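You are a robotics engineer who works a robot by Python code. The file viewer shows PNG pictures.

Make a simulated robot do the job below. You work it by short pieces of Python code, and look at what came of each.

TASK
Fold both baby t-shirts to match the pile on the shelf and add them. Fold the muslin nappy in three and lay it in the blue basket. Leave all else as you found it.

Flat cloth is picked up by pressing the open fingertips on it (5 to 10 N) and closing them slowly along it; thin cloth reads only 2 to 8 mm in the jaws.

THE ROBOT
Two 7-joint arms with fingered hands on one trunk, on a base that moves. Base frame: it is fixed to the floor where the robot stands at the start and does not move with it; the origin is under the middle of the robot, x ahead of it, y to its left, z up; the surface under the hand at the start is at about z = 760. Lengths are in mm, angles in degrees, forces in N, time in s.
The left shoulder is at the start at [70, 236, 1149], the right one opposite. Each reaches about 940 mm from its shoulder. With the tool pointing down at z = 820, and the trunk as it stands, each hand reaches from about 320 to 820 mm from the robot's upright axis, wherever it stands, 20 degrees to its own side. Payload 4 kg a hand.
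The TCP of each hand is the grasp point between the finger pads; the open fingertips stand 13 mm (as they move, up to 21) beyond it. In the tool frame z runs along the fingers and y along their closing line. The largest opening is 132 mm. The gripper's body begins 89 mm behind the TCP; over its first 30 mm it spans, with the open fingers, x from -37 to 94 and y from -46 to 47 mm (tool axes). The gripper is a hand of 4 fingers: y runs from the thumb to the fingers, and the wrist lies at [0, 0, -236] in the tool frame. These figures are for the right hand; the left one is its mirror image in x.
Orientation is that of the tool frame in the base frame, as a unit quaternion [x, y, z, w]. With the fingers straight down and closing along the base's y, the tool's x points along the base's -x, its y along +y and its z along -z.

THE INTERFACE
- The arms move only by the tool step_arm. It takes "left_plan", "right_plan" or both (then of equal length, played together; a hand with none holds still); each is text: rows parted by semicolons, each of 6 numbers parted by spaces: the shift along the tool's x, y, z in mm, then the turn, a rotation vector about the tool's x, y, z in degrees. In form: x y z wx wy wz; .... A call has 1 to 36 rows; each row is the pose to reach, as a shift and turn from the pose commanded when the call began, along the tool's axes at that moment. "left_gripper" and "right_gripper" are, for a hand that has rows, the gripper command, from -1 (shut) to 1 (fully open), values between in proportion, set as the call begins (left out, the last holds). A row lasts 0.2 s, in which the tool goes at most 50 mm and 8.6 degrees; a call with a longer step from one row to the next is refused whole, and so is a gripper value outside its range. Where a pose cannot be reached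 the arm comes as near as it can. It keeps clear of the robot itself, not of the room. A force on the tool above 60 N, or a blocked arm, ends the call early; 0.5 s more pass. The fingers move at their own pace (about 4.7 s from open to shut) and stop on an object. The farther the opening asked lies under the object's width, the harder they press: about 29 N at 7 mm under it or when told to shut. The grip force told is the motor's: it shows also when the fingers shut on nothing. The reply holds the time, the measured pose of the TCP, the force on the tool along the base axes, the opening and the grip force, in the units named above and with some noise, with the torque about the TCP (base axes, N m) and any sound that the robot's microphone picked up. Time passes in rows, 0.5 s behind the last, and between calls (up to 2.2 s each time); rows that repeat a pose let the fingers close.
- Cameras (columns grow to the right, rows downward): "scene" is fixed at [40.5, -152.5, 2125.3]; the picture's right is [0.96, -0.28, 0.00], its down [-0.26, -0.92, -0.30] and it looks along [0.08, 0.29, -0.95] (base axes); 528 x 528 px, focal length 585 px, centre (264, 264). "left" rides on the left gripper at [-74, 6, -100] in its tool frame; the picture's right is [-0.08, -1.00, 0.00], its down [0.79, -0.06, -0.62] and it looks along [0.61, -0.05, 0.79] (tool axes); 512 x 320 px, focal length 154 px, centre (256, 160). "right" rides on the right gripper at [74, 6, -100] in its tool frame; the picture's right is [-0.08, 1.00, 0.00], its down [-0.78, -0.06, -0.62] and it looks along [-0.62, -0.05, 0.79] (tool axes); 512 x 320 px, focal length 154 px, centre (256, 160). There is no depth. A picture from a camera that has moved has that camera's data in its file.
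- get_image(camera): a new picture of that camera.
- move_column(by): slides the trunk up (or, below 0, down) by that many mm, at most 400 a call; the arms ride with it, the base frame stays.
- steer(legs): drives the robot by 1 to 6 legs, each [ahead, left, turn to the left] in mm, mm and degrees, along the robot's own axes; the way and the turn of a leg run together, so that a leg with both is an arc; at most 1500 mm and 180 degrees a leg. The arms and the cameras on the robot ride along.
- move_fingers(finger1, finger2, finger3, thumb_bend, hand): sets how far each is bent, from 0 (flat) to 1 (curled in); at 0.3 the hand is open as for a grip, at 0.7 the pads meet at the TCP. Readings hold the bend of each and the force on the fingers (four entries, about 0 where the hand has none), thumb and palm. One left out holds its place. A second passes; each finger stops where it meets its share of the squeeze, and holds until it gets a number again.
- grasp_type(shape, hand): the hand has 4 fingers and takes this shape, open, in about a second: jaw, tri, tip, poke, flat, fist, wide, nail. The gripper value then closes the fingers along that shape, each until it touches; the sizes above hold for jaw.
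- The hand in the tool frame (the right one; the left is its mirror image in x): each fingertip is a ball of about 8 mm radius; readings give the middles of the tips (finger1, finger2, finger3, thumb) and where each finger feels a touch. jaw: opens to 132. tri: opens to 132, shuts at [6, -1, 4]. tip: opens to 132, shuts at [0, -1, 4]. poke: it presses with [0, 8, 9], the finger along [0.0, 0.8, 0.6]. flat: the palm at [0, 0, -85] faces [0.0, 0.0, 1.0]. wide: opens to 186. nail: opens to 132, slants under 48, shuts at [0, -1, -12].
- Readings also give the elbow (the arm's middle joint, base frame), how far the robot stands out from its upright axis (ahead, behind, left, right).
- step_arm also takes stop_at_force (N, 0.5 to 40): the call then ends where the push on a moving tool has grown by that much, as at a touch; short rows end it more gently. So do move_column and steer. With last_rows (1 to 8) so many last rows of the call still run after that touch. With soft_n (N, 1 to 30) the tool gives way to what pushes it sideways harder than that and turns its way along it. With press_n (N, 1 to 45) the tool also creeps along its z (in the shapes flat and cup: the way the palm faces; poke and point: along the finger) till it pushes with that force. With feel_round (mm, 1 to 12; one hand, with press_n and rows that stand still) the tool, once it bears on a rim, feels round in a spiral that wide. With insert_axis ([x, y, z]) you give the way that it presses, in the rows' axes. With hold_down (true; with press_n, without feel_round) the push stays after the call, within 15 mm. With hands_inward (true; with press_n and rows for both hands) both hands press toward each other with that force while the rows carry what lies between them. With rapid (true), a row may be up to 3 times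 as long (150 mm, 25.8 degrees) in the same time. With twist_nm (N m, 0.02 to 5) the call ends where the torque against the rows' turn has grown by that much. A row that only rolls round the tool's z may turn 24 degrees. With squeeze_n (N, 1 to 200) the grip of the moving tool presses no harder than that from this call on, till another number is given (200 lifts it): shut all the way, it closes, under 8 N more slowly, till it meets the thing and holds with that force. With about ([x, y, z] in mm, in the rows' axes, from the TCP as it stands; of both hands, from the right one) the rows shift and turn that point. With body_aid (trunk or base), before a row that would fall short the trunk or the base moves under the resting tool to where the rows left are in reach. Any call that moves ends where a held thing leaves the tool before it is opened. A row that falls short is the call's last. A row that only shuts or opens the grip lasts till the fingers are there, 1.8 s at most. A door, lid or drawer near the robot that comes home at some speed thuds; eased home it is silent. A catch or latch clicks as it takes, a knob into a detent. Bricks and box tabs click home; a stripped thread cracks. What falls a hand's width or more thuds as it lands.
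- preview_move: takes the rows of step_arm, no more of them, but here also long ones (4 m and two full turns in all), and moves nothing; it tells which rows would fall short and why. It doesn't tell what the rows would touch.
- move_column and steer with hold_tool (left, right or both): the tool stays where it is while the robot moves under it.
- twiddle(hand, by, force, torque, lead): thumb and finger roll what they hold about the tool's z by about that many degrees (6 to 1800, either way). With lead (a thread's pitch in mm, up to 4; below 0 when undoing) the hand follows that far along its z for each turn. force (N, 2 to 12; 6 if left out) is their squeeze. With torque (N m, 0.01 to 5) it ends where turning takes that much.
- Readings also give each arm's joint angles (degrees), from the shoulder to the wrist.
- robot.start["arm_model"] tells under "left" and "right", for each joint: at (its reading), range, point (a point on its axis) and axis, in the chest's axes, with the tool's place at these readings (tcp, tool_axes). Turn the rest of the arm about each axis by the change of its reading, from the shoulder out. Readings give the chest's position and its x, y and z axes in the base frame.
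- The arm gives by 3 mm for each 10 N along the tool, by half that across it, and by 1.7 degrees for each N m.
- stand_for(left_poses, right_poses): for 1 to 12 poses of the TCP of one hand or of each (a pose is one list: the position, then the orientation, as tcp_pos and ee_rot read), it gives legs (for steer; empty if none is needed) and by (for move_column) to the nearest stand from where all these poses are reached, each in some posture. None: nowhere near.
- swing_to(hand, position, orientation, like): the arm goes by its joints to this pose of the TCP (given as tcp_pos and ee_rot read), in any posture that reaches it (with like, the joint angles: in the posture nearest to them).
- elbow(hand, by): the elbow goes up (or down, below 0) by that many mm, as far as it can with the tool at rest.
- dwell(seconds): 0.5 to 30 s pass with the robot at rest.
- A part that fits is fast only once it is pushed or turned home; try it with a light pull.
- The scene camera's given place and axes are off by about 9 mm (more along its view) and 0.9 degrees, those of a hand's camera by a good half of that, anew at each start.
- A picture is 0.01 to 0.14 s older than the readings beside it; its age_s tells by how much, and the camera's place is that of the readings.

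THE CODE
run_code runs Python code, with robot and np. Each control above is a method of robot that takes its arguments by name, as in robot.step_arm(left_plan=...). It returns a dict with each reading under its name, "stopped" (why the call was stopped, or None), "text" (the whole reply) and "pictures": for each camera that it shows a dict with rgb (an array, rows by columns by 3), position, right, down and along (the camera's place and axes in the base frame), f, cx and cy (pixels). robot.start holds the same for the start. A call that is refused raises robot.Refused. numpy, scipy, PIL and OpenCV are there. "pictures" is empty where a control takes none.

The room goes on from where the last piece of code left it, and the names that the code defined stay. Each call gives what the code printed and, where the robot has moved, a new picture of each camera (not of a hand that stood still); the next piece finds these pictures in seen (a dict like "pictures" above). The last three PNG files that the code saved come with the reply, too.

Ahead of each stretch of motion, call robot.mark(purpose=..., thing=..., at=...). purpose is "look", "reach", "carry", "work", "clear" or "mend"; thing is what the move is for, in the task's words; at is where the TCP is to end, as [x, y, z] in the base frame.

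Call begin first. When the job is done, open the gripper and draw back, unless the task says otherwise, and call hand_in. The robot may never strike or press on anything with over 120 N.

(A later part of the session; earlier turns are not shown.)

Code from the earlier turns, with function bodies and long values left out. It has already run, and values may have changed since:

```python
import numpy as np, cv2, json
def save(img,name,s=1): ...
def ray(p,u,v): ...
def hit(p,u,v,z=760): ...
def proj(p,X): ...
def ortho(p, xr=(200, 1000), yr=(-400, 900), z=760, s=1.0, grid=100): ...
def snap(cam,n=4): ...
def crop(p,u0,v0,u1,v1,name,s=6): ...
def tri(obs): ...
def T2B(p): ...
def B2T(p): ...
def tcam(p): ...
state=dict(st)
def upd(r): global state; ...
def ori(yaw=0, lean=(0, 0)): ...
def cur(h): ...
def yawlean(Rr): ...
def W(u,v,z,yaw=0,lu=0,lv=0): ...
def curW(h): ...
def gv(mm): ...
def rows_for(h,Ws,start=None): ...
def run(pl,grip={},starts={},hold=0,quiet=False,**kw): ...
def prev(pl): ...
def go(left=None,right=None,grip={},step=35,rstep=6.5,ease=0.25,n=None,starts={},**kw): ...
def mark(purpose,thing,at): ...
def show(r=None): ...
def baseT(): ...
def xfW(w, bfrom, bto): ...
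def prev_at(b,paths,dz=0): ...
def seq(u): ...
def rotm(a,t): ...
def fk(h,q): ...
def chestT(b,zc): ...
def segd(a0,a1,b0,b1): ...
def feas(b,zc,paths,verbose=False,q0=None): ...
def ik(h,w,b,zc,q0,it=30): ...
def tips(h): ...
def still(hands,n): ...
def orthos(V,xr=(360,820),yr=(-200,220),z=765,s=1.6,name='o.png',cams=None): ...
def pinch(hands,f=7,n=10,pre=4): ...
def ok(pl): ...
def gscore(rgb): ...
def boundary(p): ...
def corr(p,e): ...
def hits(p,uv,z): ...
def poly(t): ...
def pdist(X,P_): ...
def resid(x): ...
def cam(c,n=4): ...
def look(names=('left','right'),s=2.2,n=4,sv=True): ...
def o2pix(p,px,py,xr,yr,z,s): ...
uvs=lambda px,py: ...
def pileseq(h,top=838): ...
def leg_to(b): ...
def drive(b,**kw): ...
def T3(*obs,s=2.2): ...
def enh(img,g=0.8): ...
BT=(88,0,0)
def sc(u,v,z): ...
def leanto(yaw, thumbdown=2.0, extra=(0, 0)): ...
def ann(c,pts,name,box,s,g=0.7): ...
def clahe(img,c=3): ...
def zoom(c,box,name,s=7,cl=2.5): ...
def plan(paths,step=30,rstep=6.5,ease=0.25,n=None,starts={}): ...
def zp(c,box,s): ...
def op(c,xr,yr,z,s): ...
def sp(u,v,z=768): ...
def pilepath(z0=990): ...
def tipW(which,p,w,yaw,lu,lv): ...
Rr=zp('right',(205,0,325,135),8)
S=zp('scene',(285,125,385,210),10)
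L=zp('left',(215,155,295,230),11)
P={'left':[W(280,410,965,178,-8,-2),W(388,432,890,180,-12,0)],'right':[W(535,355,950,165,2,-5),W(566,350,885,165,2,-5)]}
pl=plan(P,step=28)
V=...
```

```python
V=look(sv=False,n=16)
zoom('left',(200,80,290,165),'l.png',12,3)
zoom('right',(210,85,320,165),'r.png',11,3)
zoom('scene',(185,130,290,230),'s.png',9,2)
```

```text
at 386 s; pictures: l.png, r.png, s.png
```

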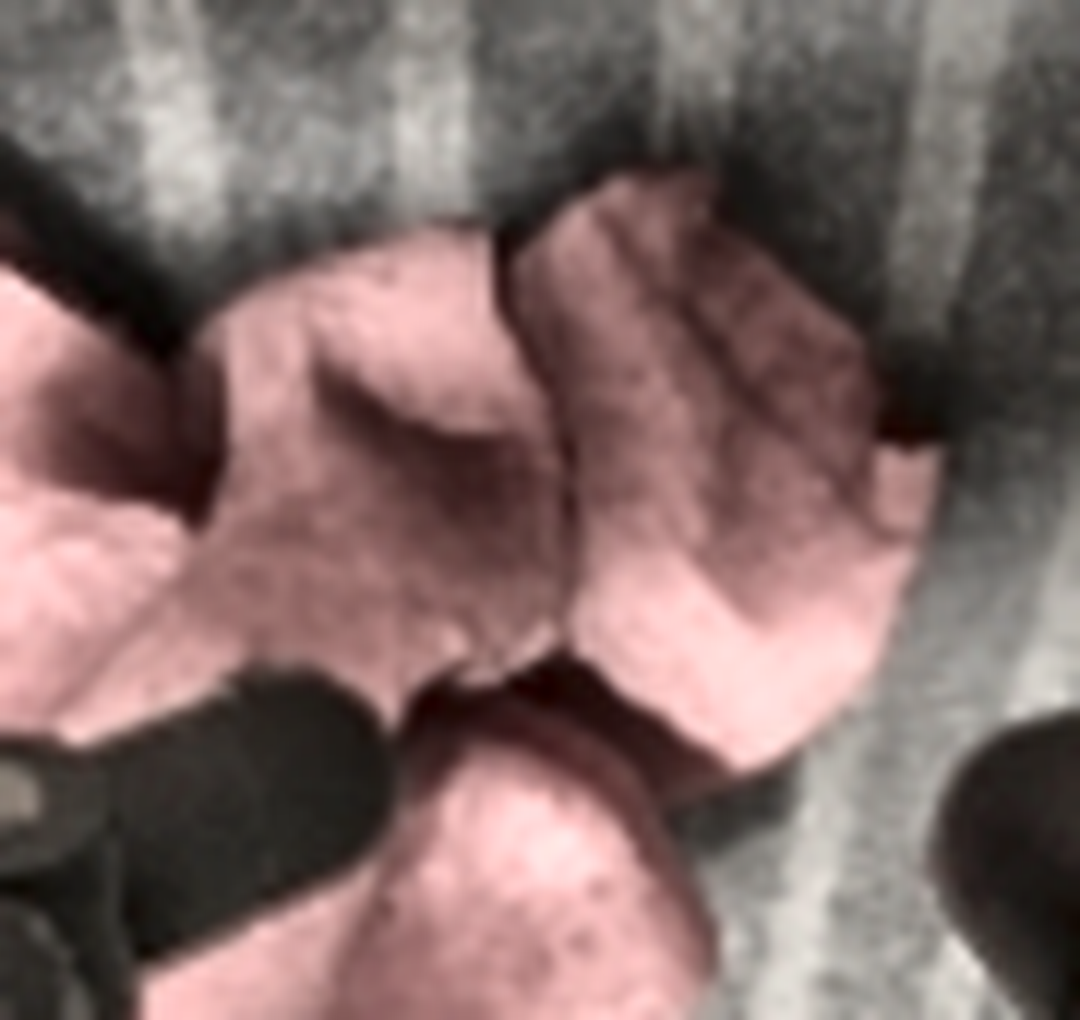

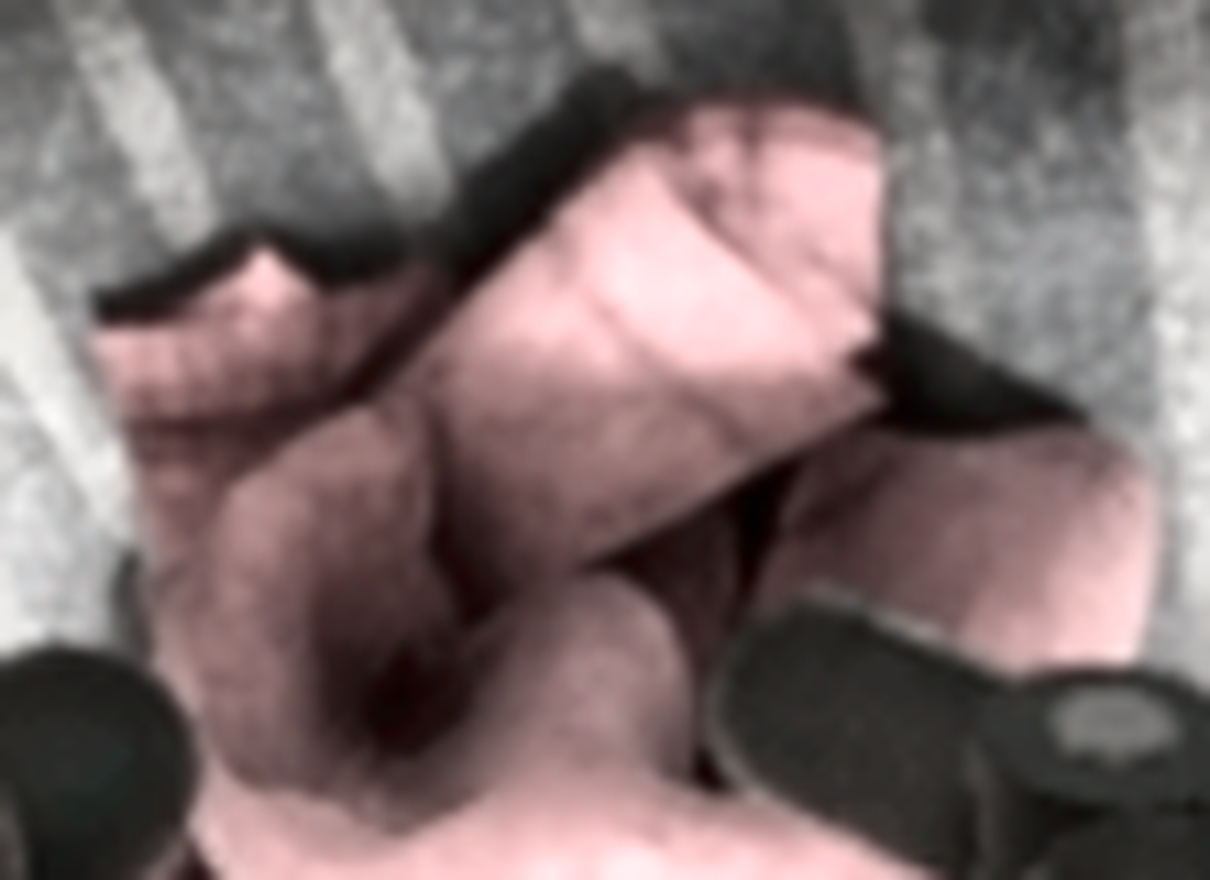

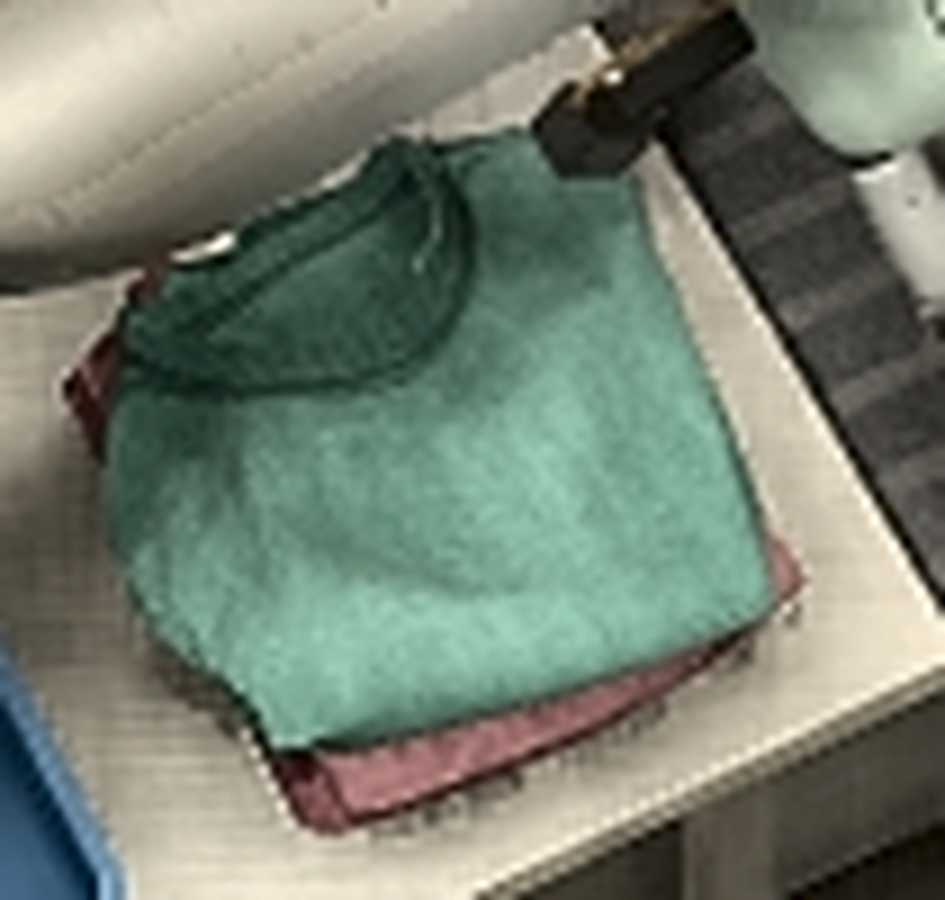

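```python
P={'left':[W(412,438,840,155,-8,0),W(422,440,784,142,-5,0)],'right':[W(556,337,835,165,5,-2),W(553,333,784,165,5,0)]}
print(feas(baseT(),1148.5,P,True))
pl=plan(P,step=20)
if ok(pl):
    mark('reach','pink t-shirt cuffs',(553,333,778))
    run(pl,grip={'left':29,'right':34})
    V=look(['left','right'])
```

```text
0 left [ 103.  -22. -132.   41.  -54.   42.  -18.] err 0.1 0.0 marg 1.0 j 2 elb [ 112.  281. 1198.] wr [ 379.  438. 1074.]
0 right [ 111.   42. -127.   85.  -65.   21.  -53.] err 0.0 0.0 marg 19.0 j 5 elb [ 592.   49. 1230.] wr [ 577.  329. 1070.]
   arm dist 196
1 left [  98.  -23. -136.   41.  -49.   39.  -28.] err 13.4 2.6 marg 0.0 j 2 elb [ 116.  281. 1169.] wr [ 378.  433. 1020.]
1 right [ 104.   40. -125.   82.  -64.   19.  -54.] err 0.0 0.0 marg 20.0 j 5 elb [ 590.   64. 1199.] wr [ 574.  333. 1020.]
   arm dist 188
(np.float64(21.3), 0, 188)
['left hand would fall short: row 7, 8, 9 (row 7: joint 2 at its end (1 is at the shoulder); short by 19.0 mm and 5.0 degrees; no clear posture reaches the last pose from here; it does with the base 100.0 mm ahead and 0.0 to the left; it does with the tool turned by [13.0, -7.0, 1.0] degrees about the base axes; with body_aid the robot looks for a place from which the rows are in reach)']
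at 386 s; pictures: scene
```

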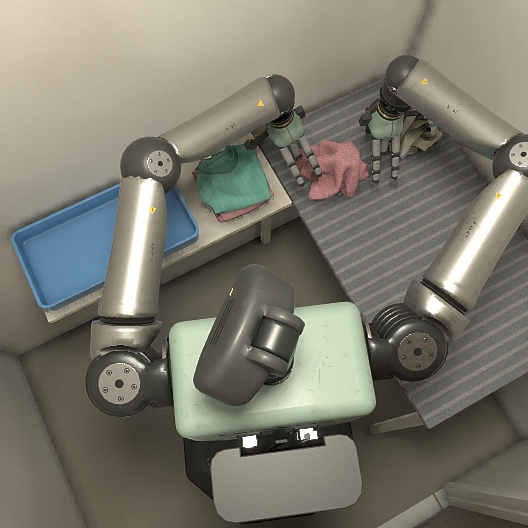

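```python
for b in [(70,-60,42),(65,-70,48),(70,-40,45)]:
    print(b,feas(b,1148.5,{h:[curW(h)]+P[h] for h in P},b==(70,-60,42)))
```

```text
0 left [ 117.   34. -121.  104.  -59.   13.   28.] err 0.0 0.0 marg 25.0 j 5 elb [  52.  473. 1274.] wr [ 340.  431. 1120.]
0 right [ 111.    3. -124.   66.  -61.   33.  -57.] err 0.0 0.0 marg 23.0 j 5 elb [ 521.   36. 1258.] wr [ 574.  328. 1120.]
   arm dist 221
1 left [ 110.   27. -122.   94.  -59.   13.   -0.] err 0.0 0.0 marg 25.0 j 5 elb [ 100.  466. 1245.] wr [ 379.  438. 1074.]
1 right [ 106.    2. -125.   63.  -62.   33.  -59.] err 0.0 0.0 marg 22.0 j 5 elb [ 523.   46. 1225.] wr [ 577.  329. 1070.]
   arm dist 196
2 left [ 103.   23. -121.   86.  -60.   12.  -16.] err 0.0 0.0 marg 24.0 j 5 elb [ 132.  460. 1206.] wr [ 401.  440. 1020.]
2 right [  99.    0. -125.   58.  -63.   31.  -61.] err 0.0 0.0 marg 21.0 j 5 elb [ 519.   60. 1187.] wr [ 574.  333. 1020.]
   arm dist 182
(70, -60, 42) (np.float64(0.0), 21, 182)
(65, -70, 48) (np.float64(0.0), 22, 182)
(70, -40, 45) (np.float64(0.0), 23, 182)
at 386 s; pictures: none, as the robot has not moved
```

```python
mark('reach','pink t-shirt cuffs',(553,333,778))
r=drive((66,-70,45),hold_tool='both')
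pl=plan(P,step=20)
if ok(pl):
    run(pl,grip={'left':29,'right':34})
    V=look(['left','right'])
```

```text
t 389.9 stopped None base [78.8, -52.3, 57.5]
  left [385.7 433.5 889.1 179.9 -11.7  -0.1] F [ 0.1 -0.6 -0.3] w 35.7 gf 0.1 elb [  43.  464. 1265.] j [ 114.   31. -116.  101.  -62.   13.   25.]
  right [565.2 351.1 884.7 164.5   1.6  -4.9] F [-0.1  0.   0. ] w 36.6 gf 0.1 elb [ 532.   35. 1257.] j [ 111.    8. -122.   69.  -65.   29.  -57.]
base [ 66.  -67.8  45.3]
t 392.2 stopped None base [78.8, -52.3, 57.5]
  left [423.7 439.5 788.5 142.   -3.8   1.3] F [ 4.1  1.5 11. ] w 29.4 gf 0.0 elb [ 136.  433. 1225.] j [ 106.   15. -128.   81.  -55.   20.  -15.]
  right [553.4 332.8 783.3 165.2   4.9  -0. ] F [-0.  -0.1  0.1] w 33.0 gf 0.1 elb [ 532.   57. 1196.] j [ 101.    6. -125.   64.  -62.   28.  -59.]
["left joints allow a turn about the tool's z of: [170.0, -200.0]", "right joints allow a turn about the tool's z of: [240.0, -130.0]"]
at 392 s; pictures: scene, right, left, left.png, right.png
```

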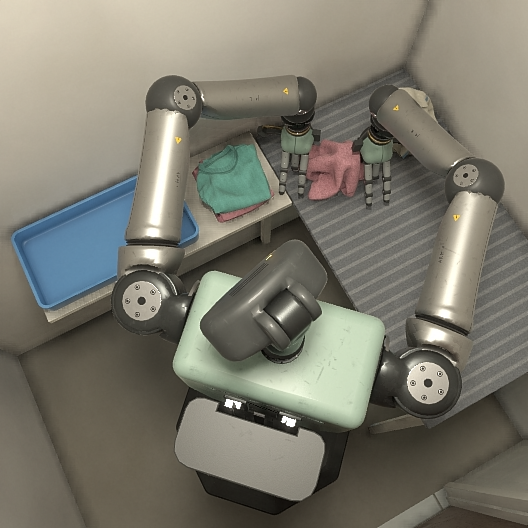

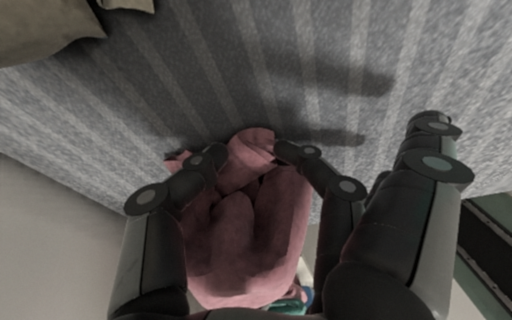

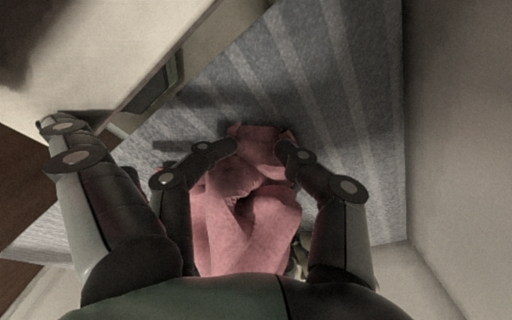

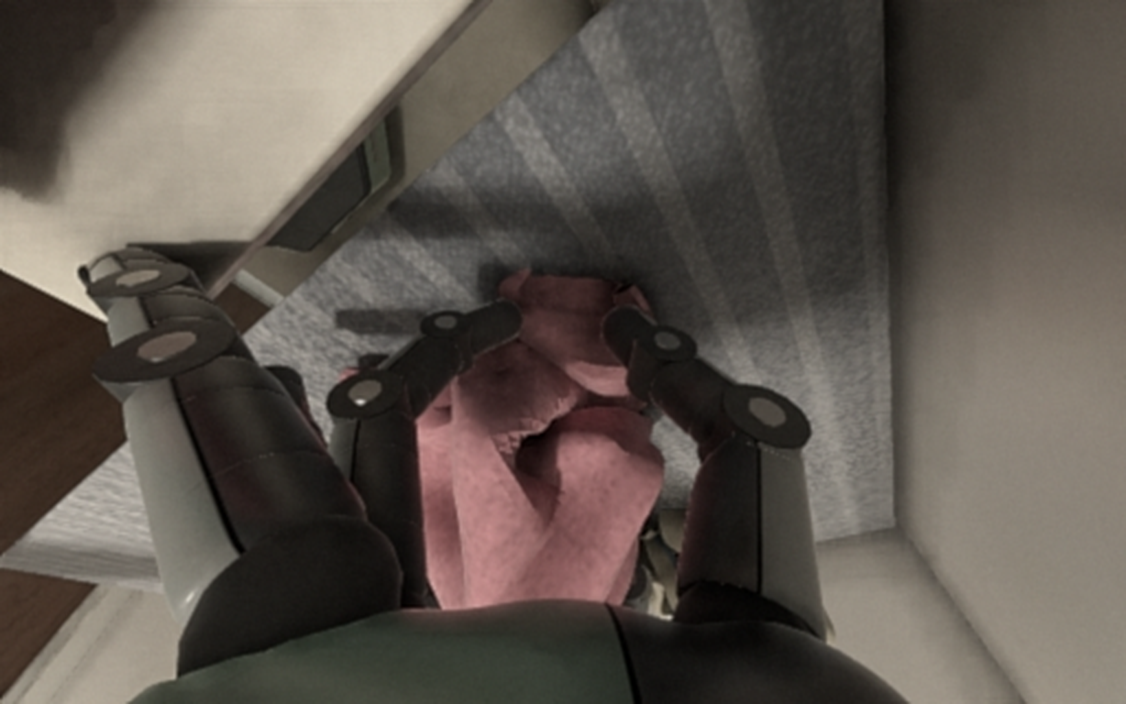

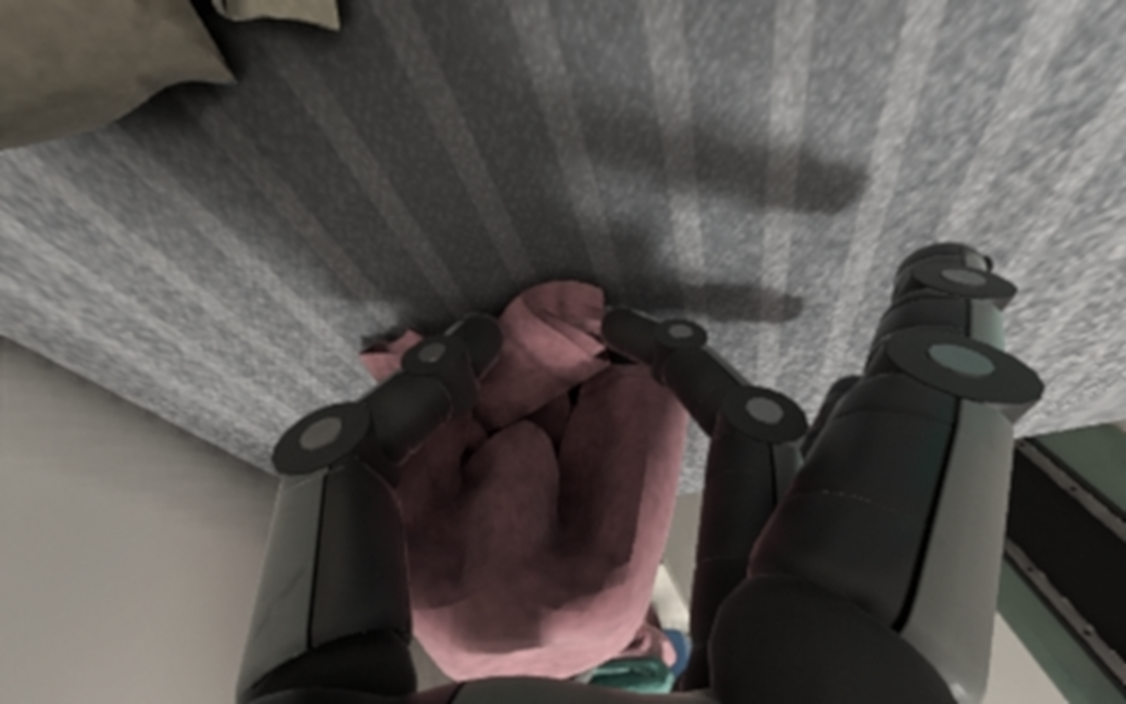

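```python
print(tips('left').round(),state['left_finger forces'])
pl=plan({'left':[W(423,440,799,145,-3,0),W(421,441,797,160,-3,0),W(420,441,780,161,-3,0)],'right':[W(553,333,783,165,5,0),W(553,333,781,165,5,0),W(553,333,779,165,5,0)]},step=9)
if ok(pl):
    run(pl)
    V=look(['left'])
```

```text
[[335. 366. 806.]
 [411. 422. 783.]
 [378. 345. 799.]
 [438. 458. 786.]] [11.1, 0.1, 0.1, 0.1, 0.1, 0.0]
t 394.9 stopped None base [78.7, -52.3, 57.5]
  left [418.1 441.3 777.1 160.8  -4.4  -1.2] F [-0.3 -0.5  3.5] w 29.1 gf 0.0 elb [ 130.  440. 1209.] j [ 103.   17. -124.   83.  -58.   13.    3.]
  right [552.9 332.1 779.3 165.2   4.9  -0. ] F [-0.  -0.1 -0.2] w 33.0 gf 0.2 elb [ 533.   57. 1193.] j [ 100.    6. -125.   64.  -61.   28.  -59.]
["left joints allow a turn about the tool's z of: [190.0, -180.0]", "right joints allow a turn about the tool's z of: [240.0, -130.0]"]
at 395 s; pictures: scene, right, left, left.png
```

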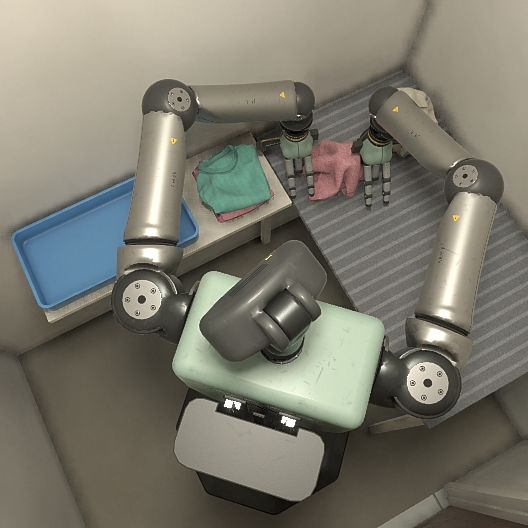

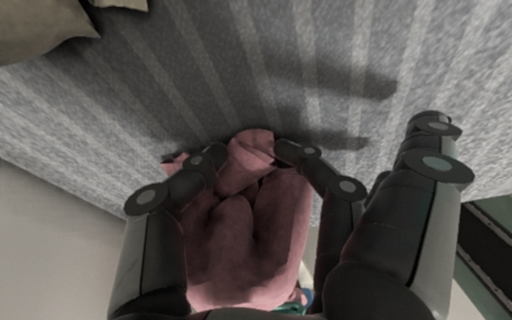

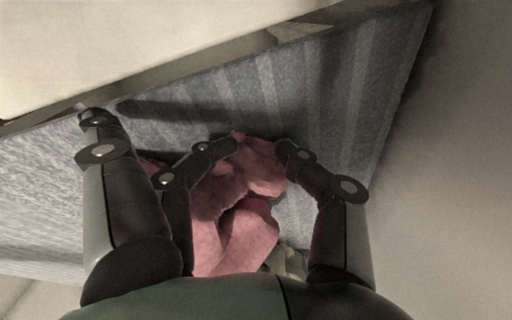

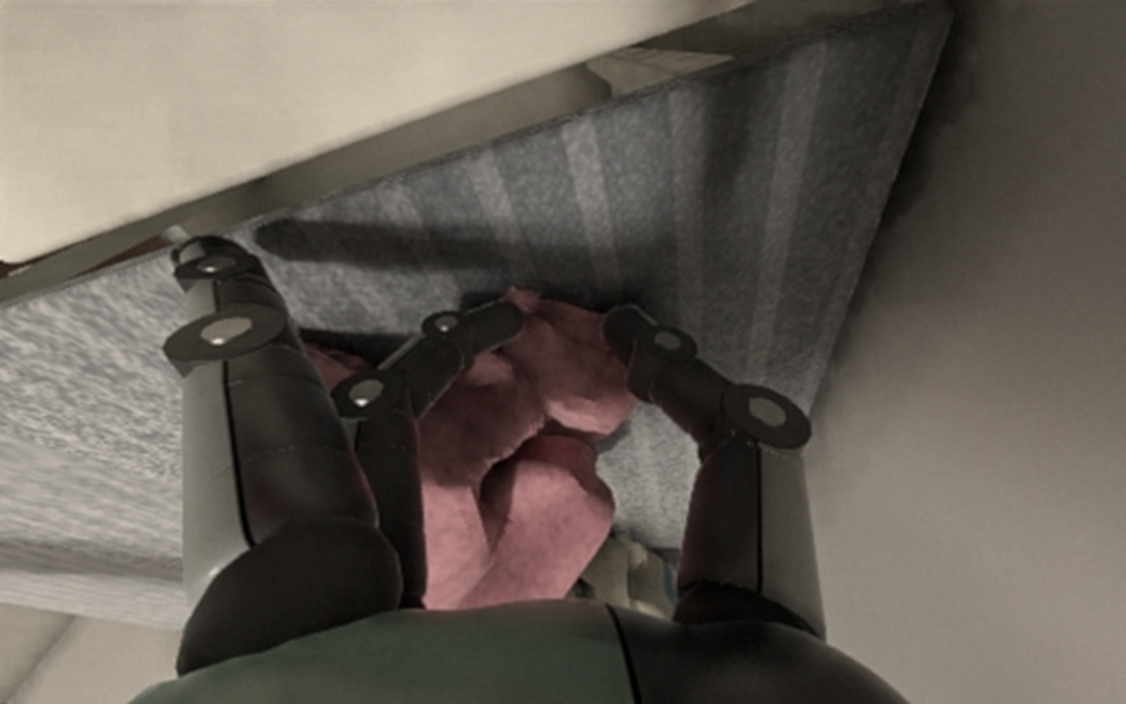

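```python
r=pinch(['left','right'],f=6,n=9,pre=2)
a=curW('left'); b=curW('right')
pl=plan({'left':[a+W(2,-2,40),W(420,425,900,158,-4,-3)],'right':[b+W(0,-2,40),W(565,290,900,155,4,-3)]},step=26)
if ok(pl):
    mark('carry','pink t-shirt',(565,290,900))
    run(pl)
    V=look(['left','right'])
```

```text
touch [('left', array([418.2, 441.5, 776.8]), 5.8), ('right', array([552.9, 332.6, 774.3]), 1.2)]
t 400.4 stopped None base [78.7, -52.3, 57.5]
  left [417.9 440.4 775.2 160.8  -4.3  -0.9] F [-1.3 -1.4  5.6] w 5.1 gf 28.8 elb [ 131.  440. 1207.] j [ 103.   17. -124.   82.  -58.   14.    2.]
  right [552.5 333.5 774.2 165.2   4.8  -0.2] F [0.4 0.4 7.4] w 0.0 gf 29.1 elb [ 532.   58. 1189.] j [ 100.    6. -125.   63.  -61.   28.  -59.]
["left joints allow a turn about the tool's z of: [180.0, -180.0]", "right joints allow a turn about the tool's z of: [240.0, -130.0]"]
t 402.9 stopped None base [78.7, -52.3, 57.5]
  left [422.1 424.1 897.7 158.4  -4.   -3.2] F [ 0.2 -0.1 -0.7] w 5.0 gf 29.1 elb [ 117.  423. 1282.] j [ 116.   16. -119.   88.  -67.   20.    4.]
  right [565.4 289.3 896.2 155.    4.3  -2.5] F [ 0.1  0.3 -0.1] w 0.0 gf 28.6 elb [ 565.  -15. 1263.] j [ 112.   18. -117.   80.  -70.   27.  -48.]
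["left joints allow a turn about the tool's z of: [190.0, -170.0]", "right joints allow a turn about the tool's z of: [220.0, -140.0]"]
at 403 s; pictures: scene, right, left, left.png, right.png
```

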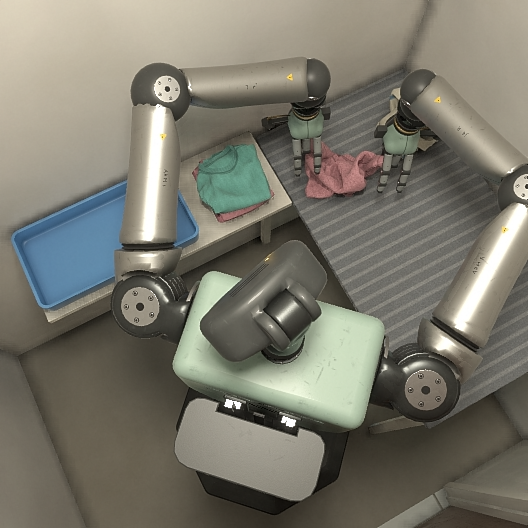

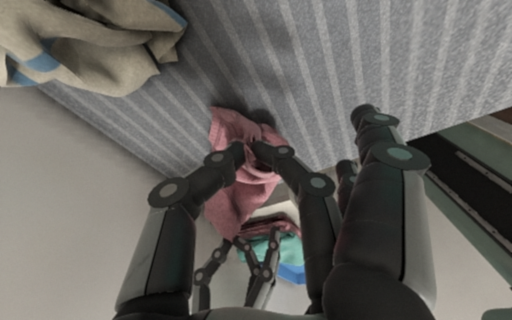

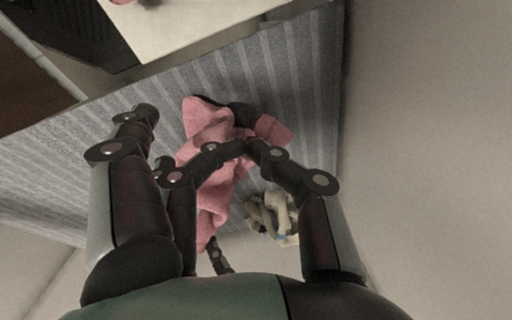

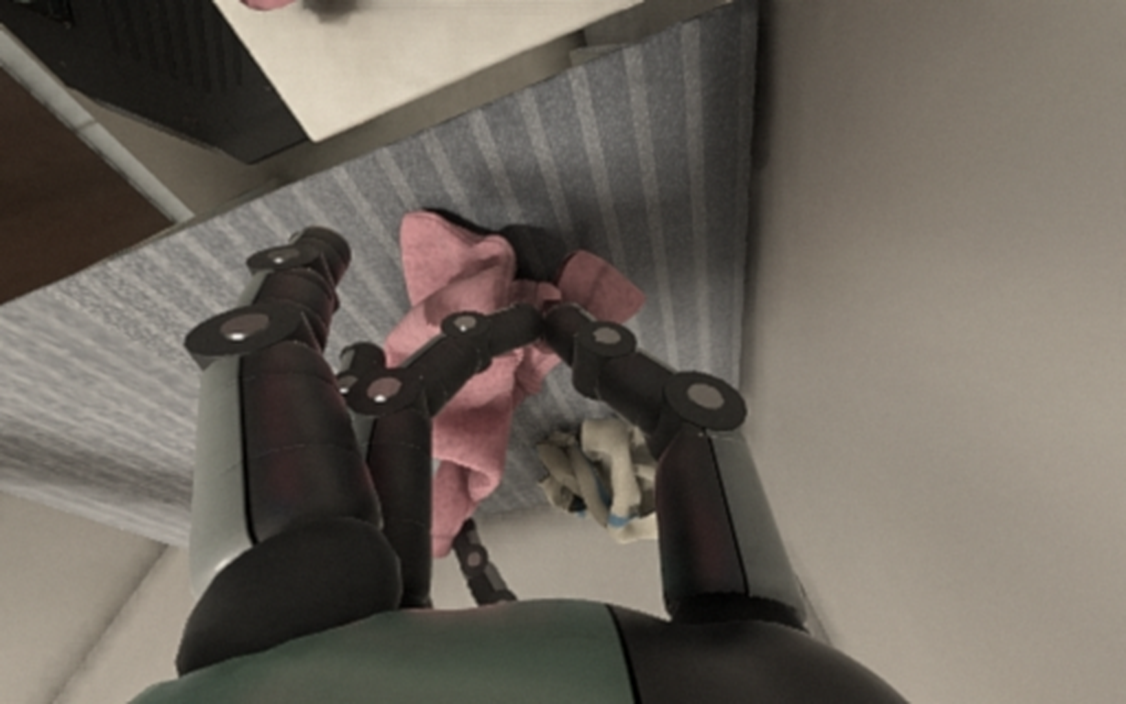

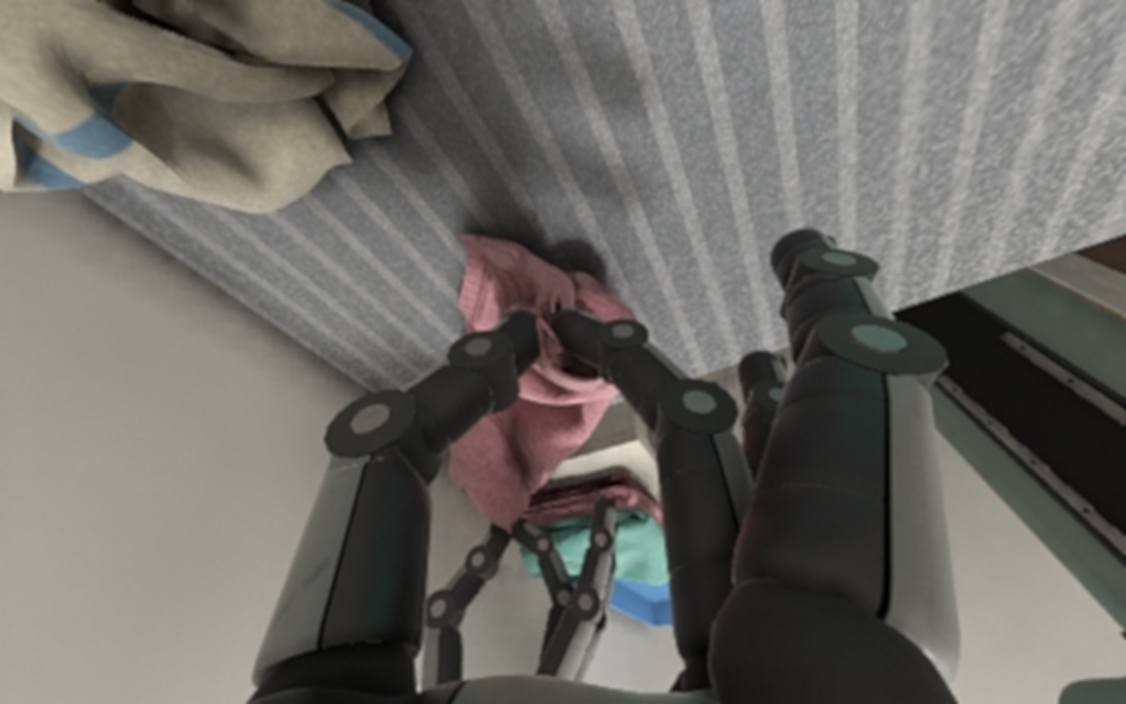

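```python
b0=baseT()
E={'left':xfW(W(600,95,1085,95,-4,0),BT,b0),'right':xfW(W(600,-175,1085,85,-4,0),BT,b0)}
print(E,feas(b0,1148.5,{h:[E[h]] for h in E},True))
pl=plan({h:[E[h]] for h in E},step=35)
if ok(pl):
    mark('carry','pink t-shirt',(600,-175,1085))
    run(pl)
    drive(BT)
    V=look(['left','right'])
```

```text
0 left [ 146.   16. -126.   99.  -64.   46.   -7.] err 0.0 0.0 marg 20.0 j 5 elb [  39.  341. 1423.] wr [ 347.  351. 1321.]
0 right [ 149.   25. -130.  103.  -68.   44.  -16.] err 0.0 0.0 marg 16.0 j 5 elb [ 503. -142. 1415.] wr [ 539.  161. 1321.]
   arm dist 270
{'left': array([ 358.5,  363. , 1085. ,  140.3,   -2.8,   -2.8]), 'right': array([ 550.4,  173.1, 1085. ,  130.3,   -2.8,   -2.8])} (np.float64(0.0), 16, 270)
t 405.3 stopped None base [78.7, -52.3, 57.5]
  left [ 358.9  362.6 1084.6  140.3   -2.6   -3.1] F [ 0.2 -0.1 -0.7] w 5.0 gf 28.9 elb [  42.  364. 1408.] j [ 142.   18. -118.  100.  -72.   43.   -9.]
  right [ 549.8  172.  1084.6  130.2   -3.    -2.9] F [-0.2  0.6 -0.2] w 0.0 gf 29.0 elb [ 519. -145. 1402.] j [ 146.   28. -124.  104.  -74.   41.  -17.]
["left joints allow a turn about the tool's z of: [180.0, -180.0]", "right joints allow a turn about the tool's z of: [190.0, -160.0]"]
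t 408.0 stopped None base [85.7, 21.0, 12.3]
  left [ 598.4   97.8 1084.7   95.1   -4.    -0.3] F [-0.1 -0.4 -1.1] w 5.0 gf 28.8 elb [ 376.  322. 1408.] j [ 142.   18. -118.  100.  -72.   43.   -9.]
  right [ 598.7 -172.  1084.8   85.2   -4.2    0.1] F [ 0.2  0.1 -0.1] w 0.0 gf 28.4 elb [ 353. -375. 1402.] j [ 146.   28. -124.  104.  -74.   41.  -17.]
base [88.2  2.4  0.1]
at 409 s; pictures: scene, right, left, left.png, right.png
```

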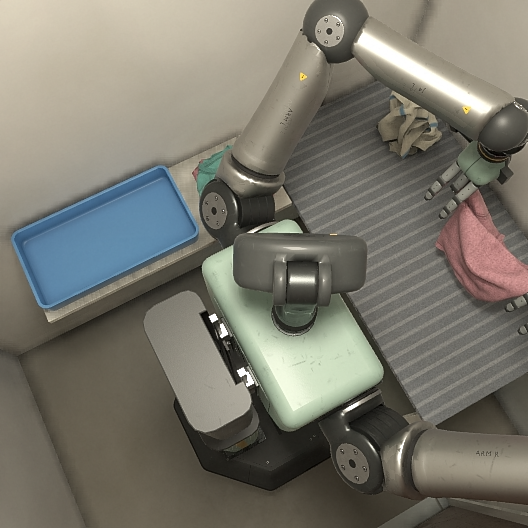

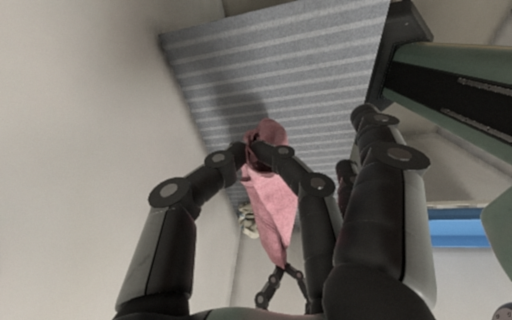

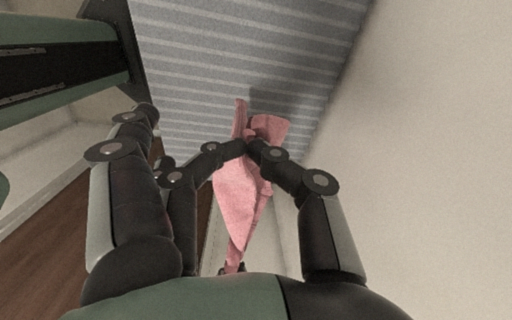

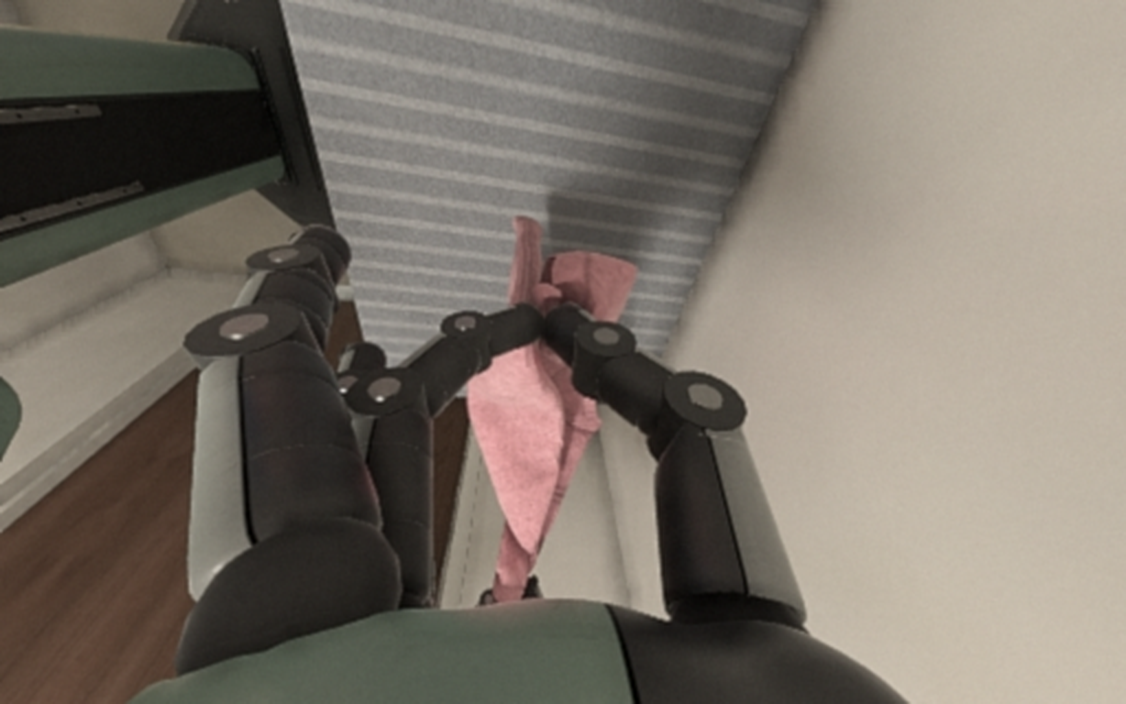

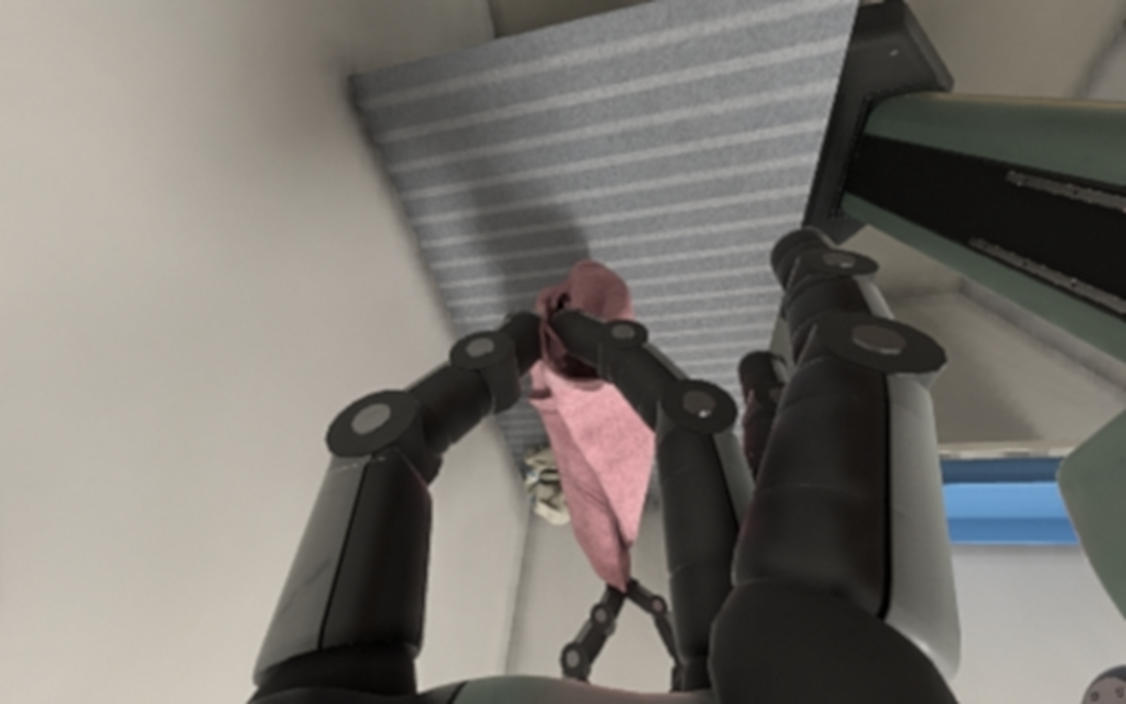

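```python
pl=plan({'left':[W(560,178,1070,92,-4,3)],'right':[W(560,-178,1070,88,-4,-3)]},step=22)
if ok(pl):
    mark('work','spread the pink t-shirt',(560,-178,1070))
    run(pl)
    V=look(sv=False,n=8)
    zoom('scene',(380,140,528,380),'s.png',5,2)
    zoom('left',(180,70,330,290),'l.png',5,2)
    zoom('right',(190,70,340,290),'r.png',5,2)
```

```text
t 410.6 stopped None base [85.7, 21.0, 12.3]
  left [ 560.1  177.6 1069.9   91.9   -3.9    3.2] F [ 0.2 -1.8 -0.5] w 4.8 gf 29.0 elb [ 339.  419. 1386.] j [ 145.   36. -120.  114.  -73.   39.  -14.]
  right [ 560.8 -177.6 1069.8   88.3   -3.9   -3. ] F [ 0.1  1.5 -0.1] w 0.0 gf 28.5 elb [ 337. -415. 1388.] j [ 146.   36. -121.  114.  -72.   39.  -14.]
["left joints allow a turn about the tool's z of: [160.0, -180.0]", "right joints allow a turn about the tool's z of: [180.0, -160.0]"]
at 412 s; pictures: scene, right, left, s.png, l.png, r.png
```

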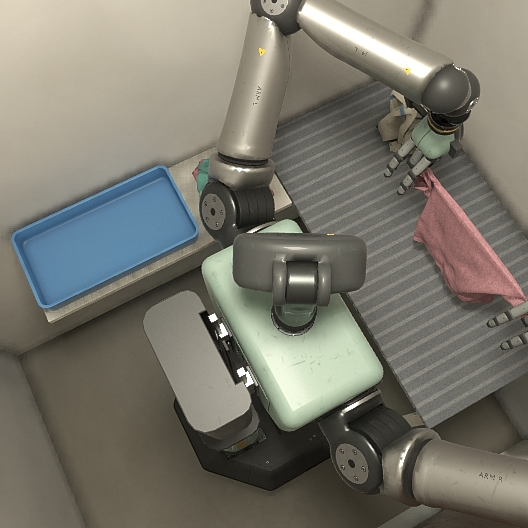

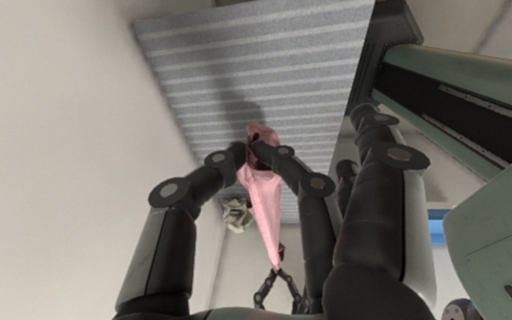

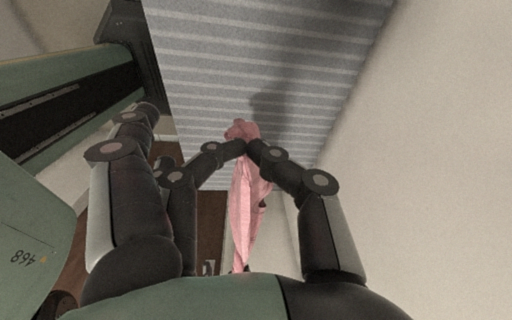

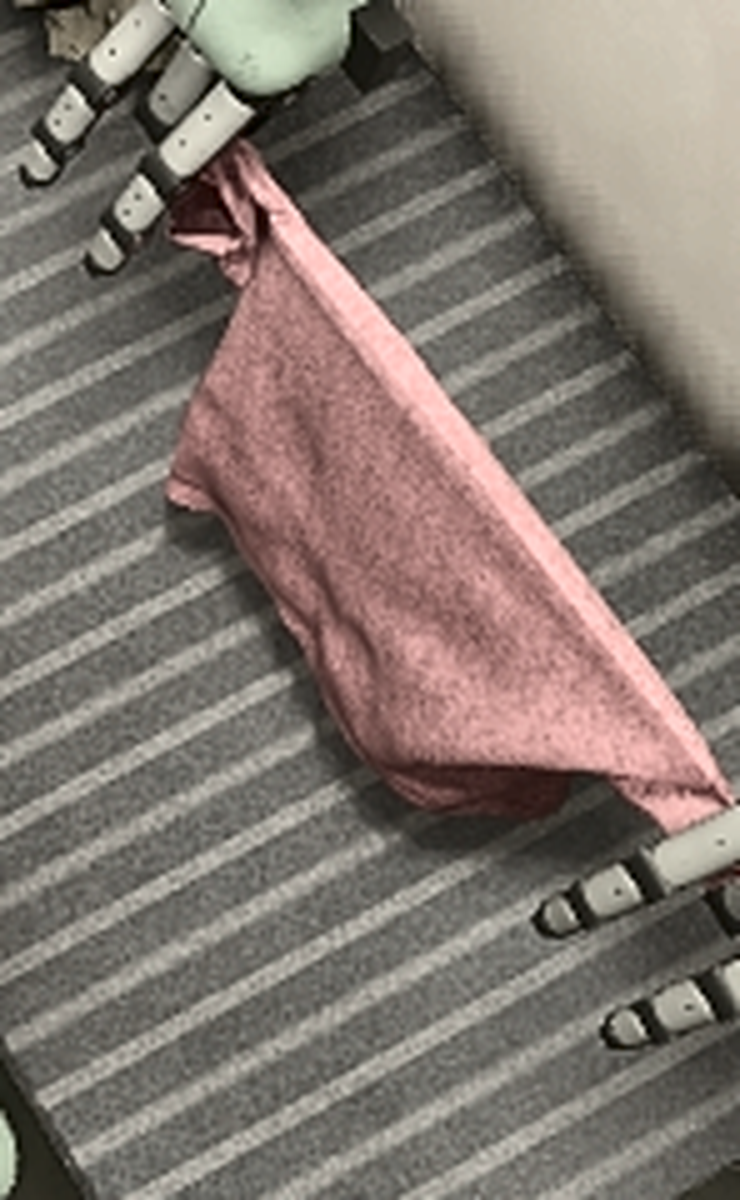

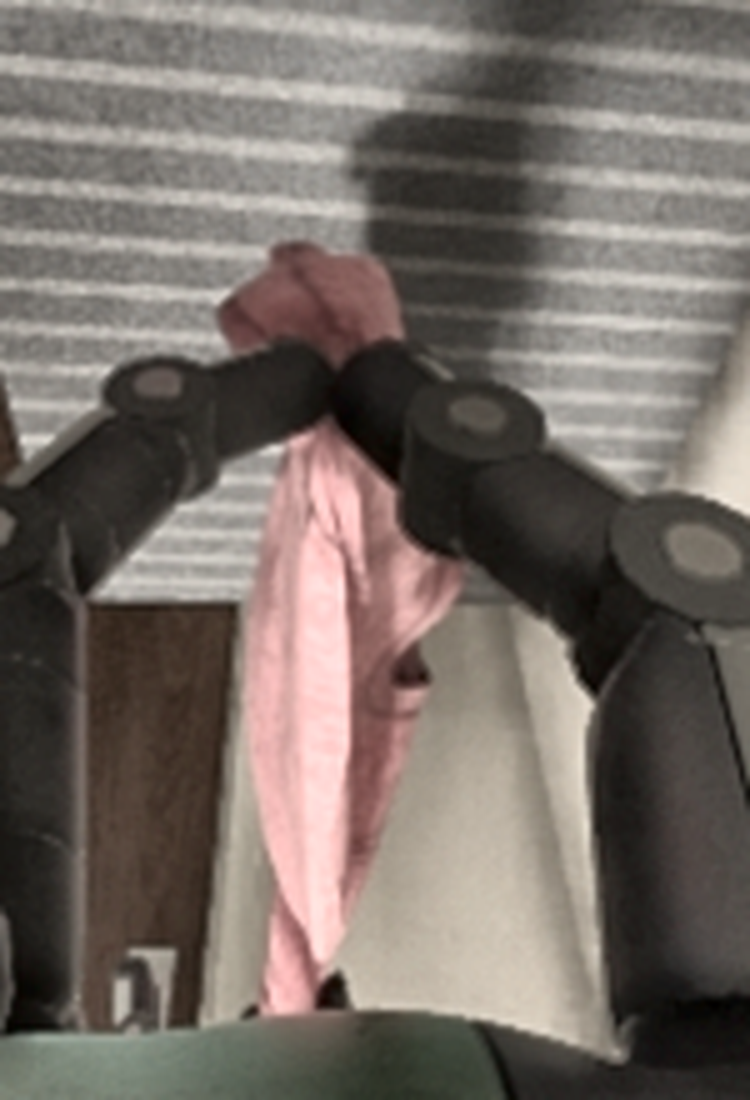

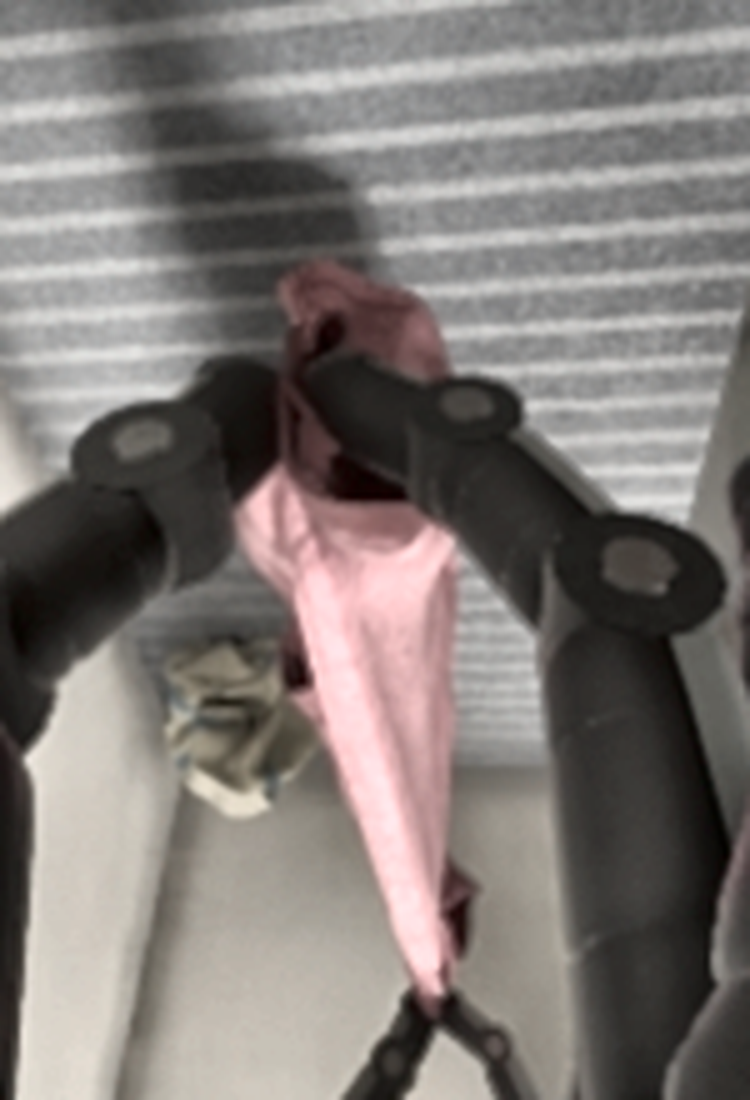

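```python
path=[(690,1062,-10),(755,1030,-13),(755,985,-13),(700,935,-12),(610,855,-8),(545,812,-4)]
P={'left':[W(u,176,z,90,l,3) for u,z,l in path],'right':[W(u,-176,z,90,l,-3) for u,z,l in path]}
pl=plan(P,step=30,ease=0.15)
print(len(pl['left']))
if ok(pl):
    mark('work','lay the pink t-shirt flat',(545,-176,812))
    run(pl)
    V=look(['left','right'],n=8)
    save(clahe(ortho(V['scene'],(360,830),(-260,260),768,2.2,50),2.0),'o.png')
```

```text
21
t 416.7 stopped None base [85.7, 21.0, 12.3]
  left [545.4 176.9 811.9  90.1  -4.4   2.9] F [-0.4 -1.1  0. ] w 4.8 gf 29.7 elb [ 429.  431. 1250.] j [ 114.   38. -125.  122.  -60.    1.  -10.]
  right [ 544.7 -176.8  812.5   89.7   -4.    -3.2] F [0.2 1.3 0. ] w 0.0 gf 28.5 elb [ 428. -432. 1249.] j [ 114.   39. -126.  123.  -60.    2.  -10.]
["left joints allow a turn about the tool's z of: [160.0, -180.0]", "right joints allow a turn about the tool's z of: [180.0, -160.0]"]
at 417 s; pictures: scene, right, left, left.png, right.png, o.png
```

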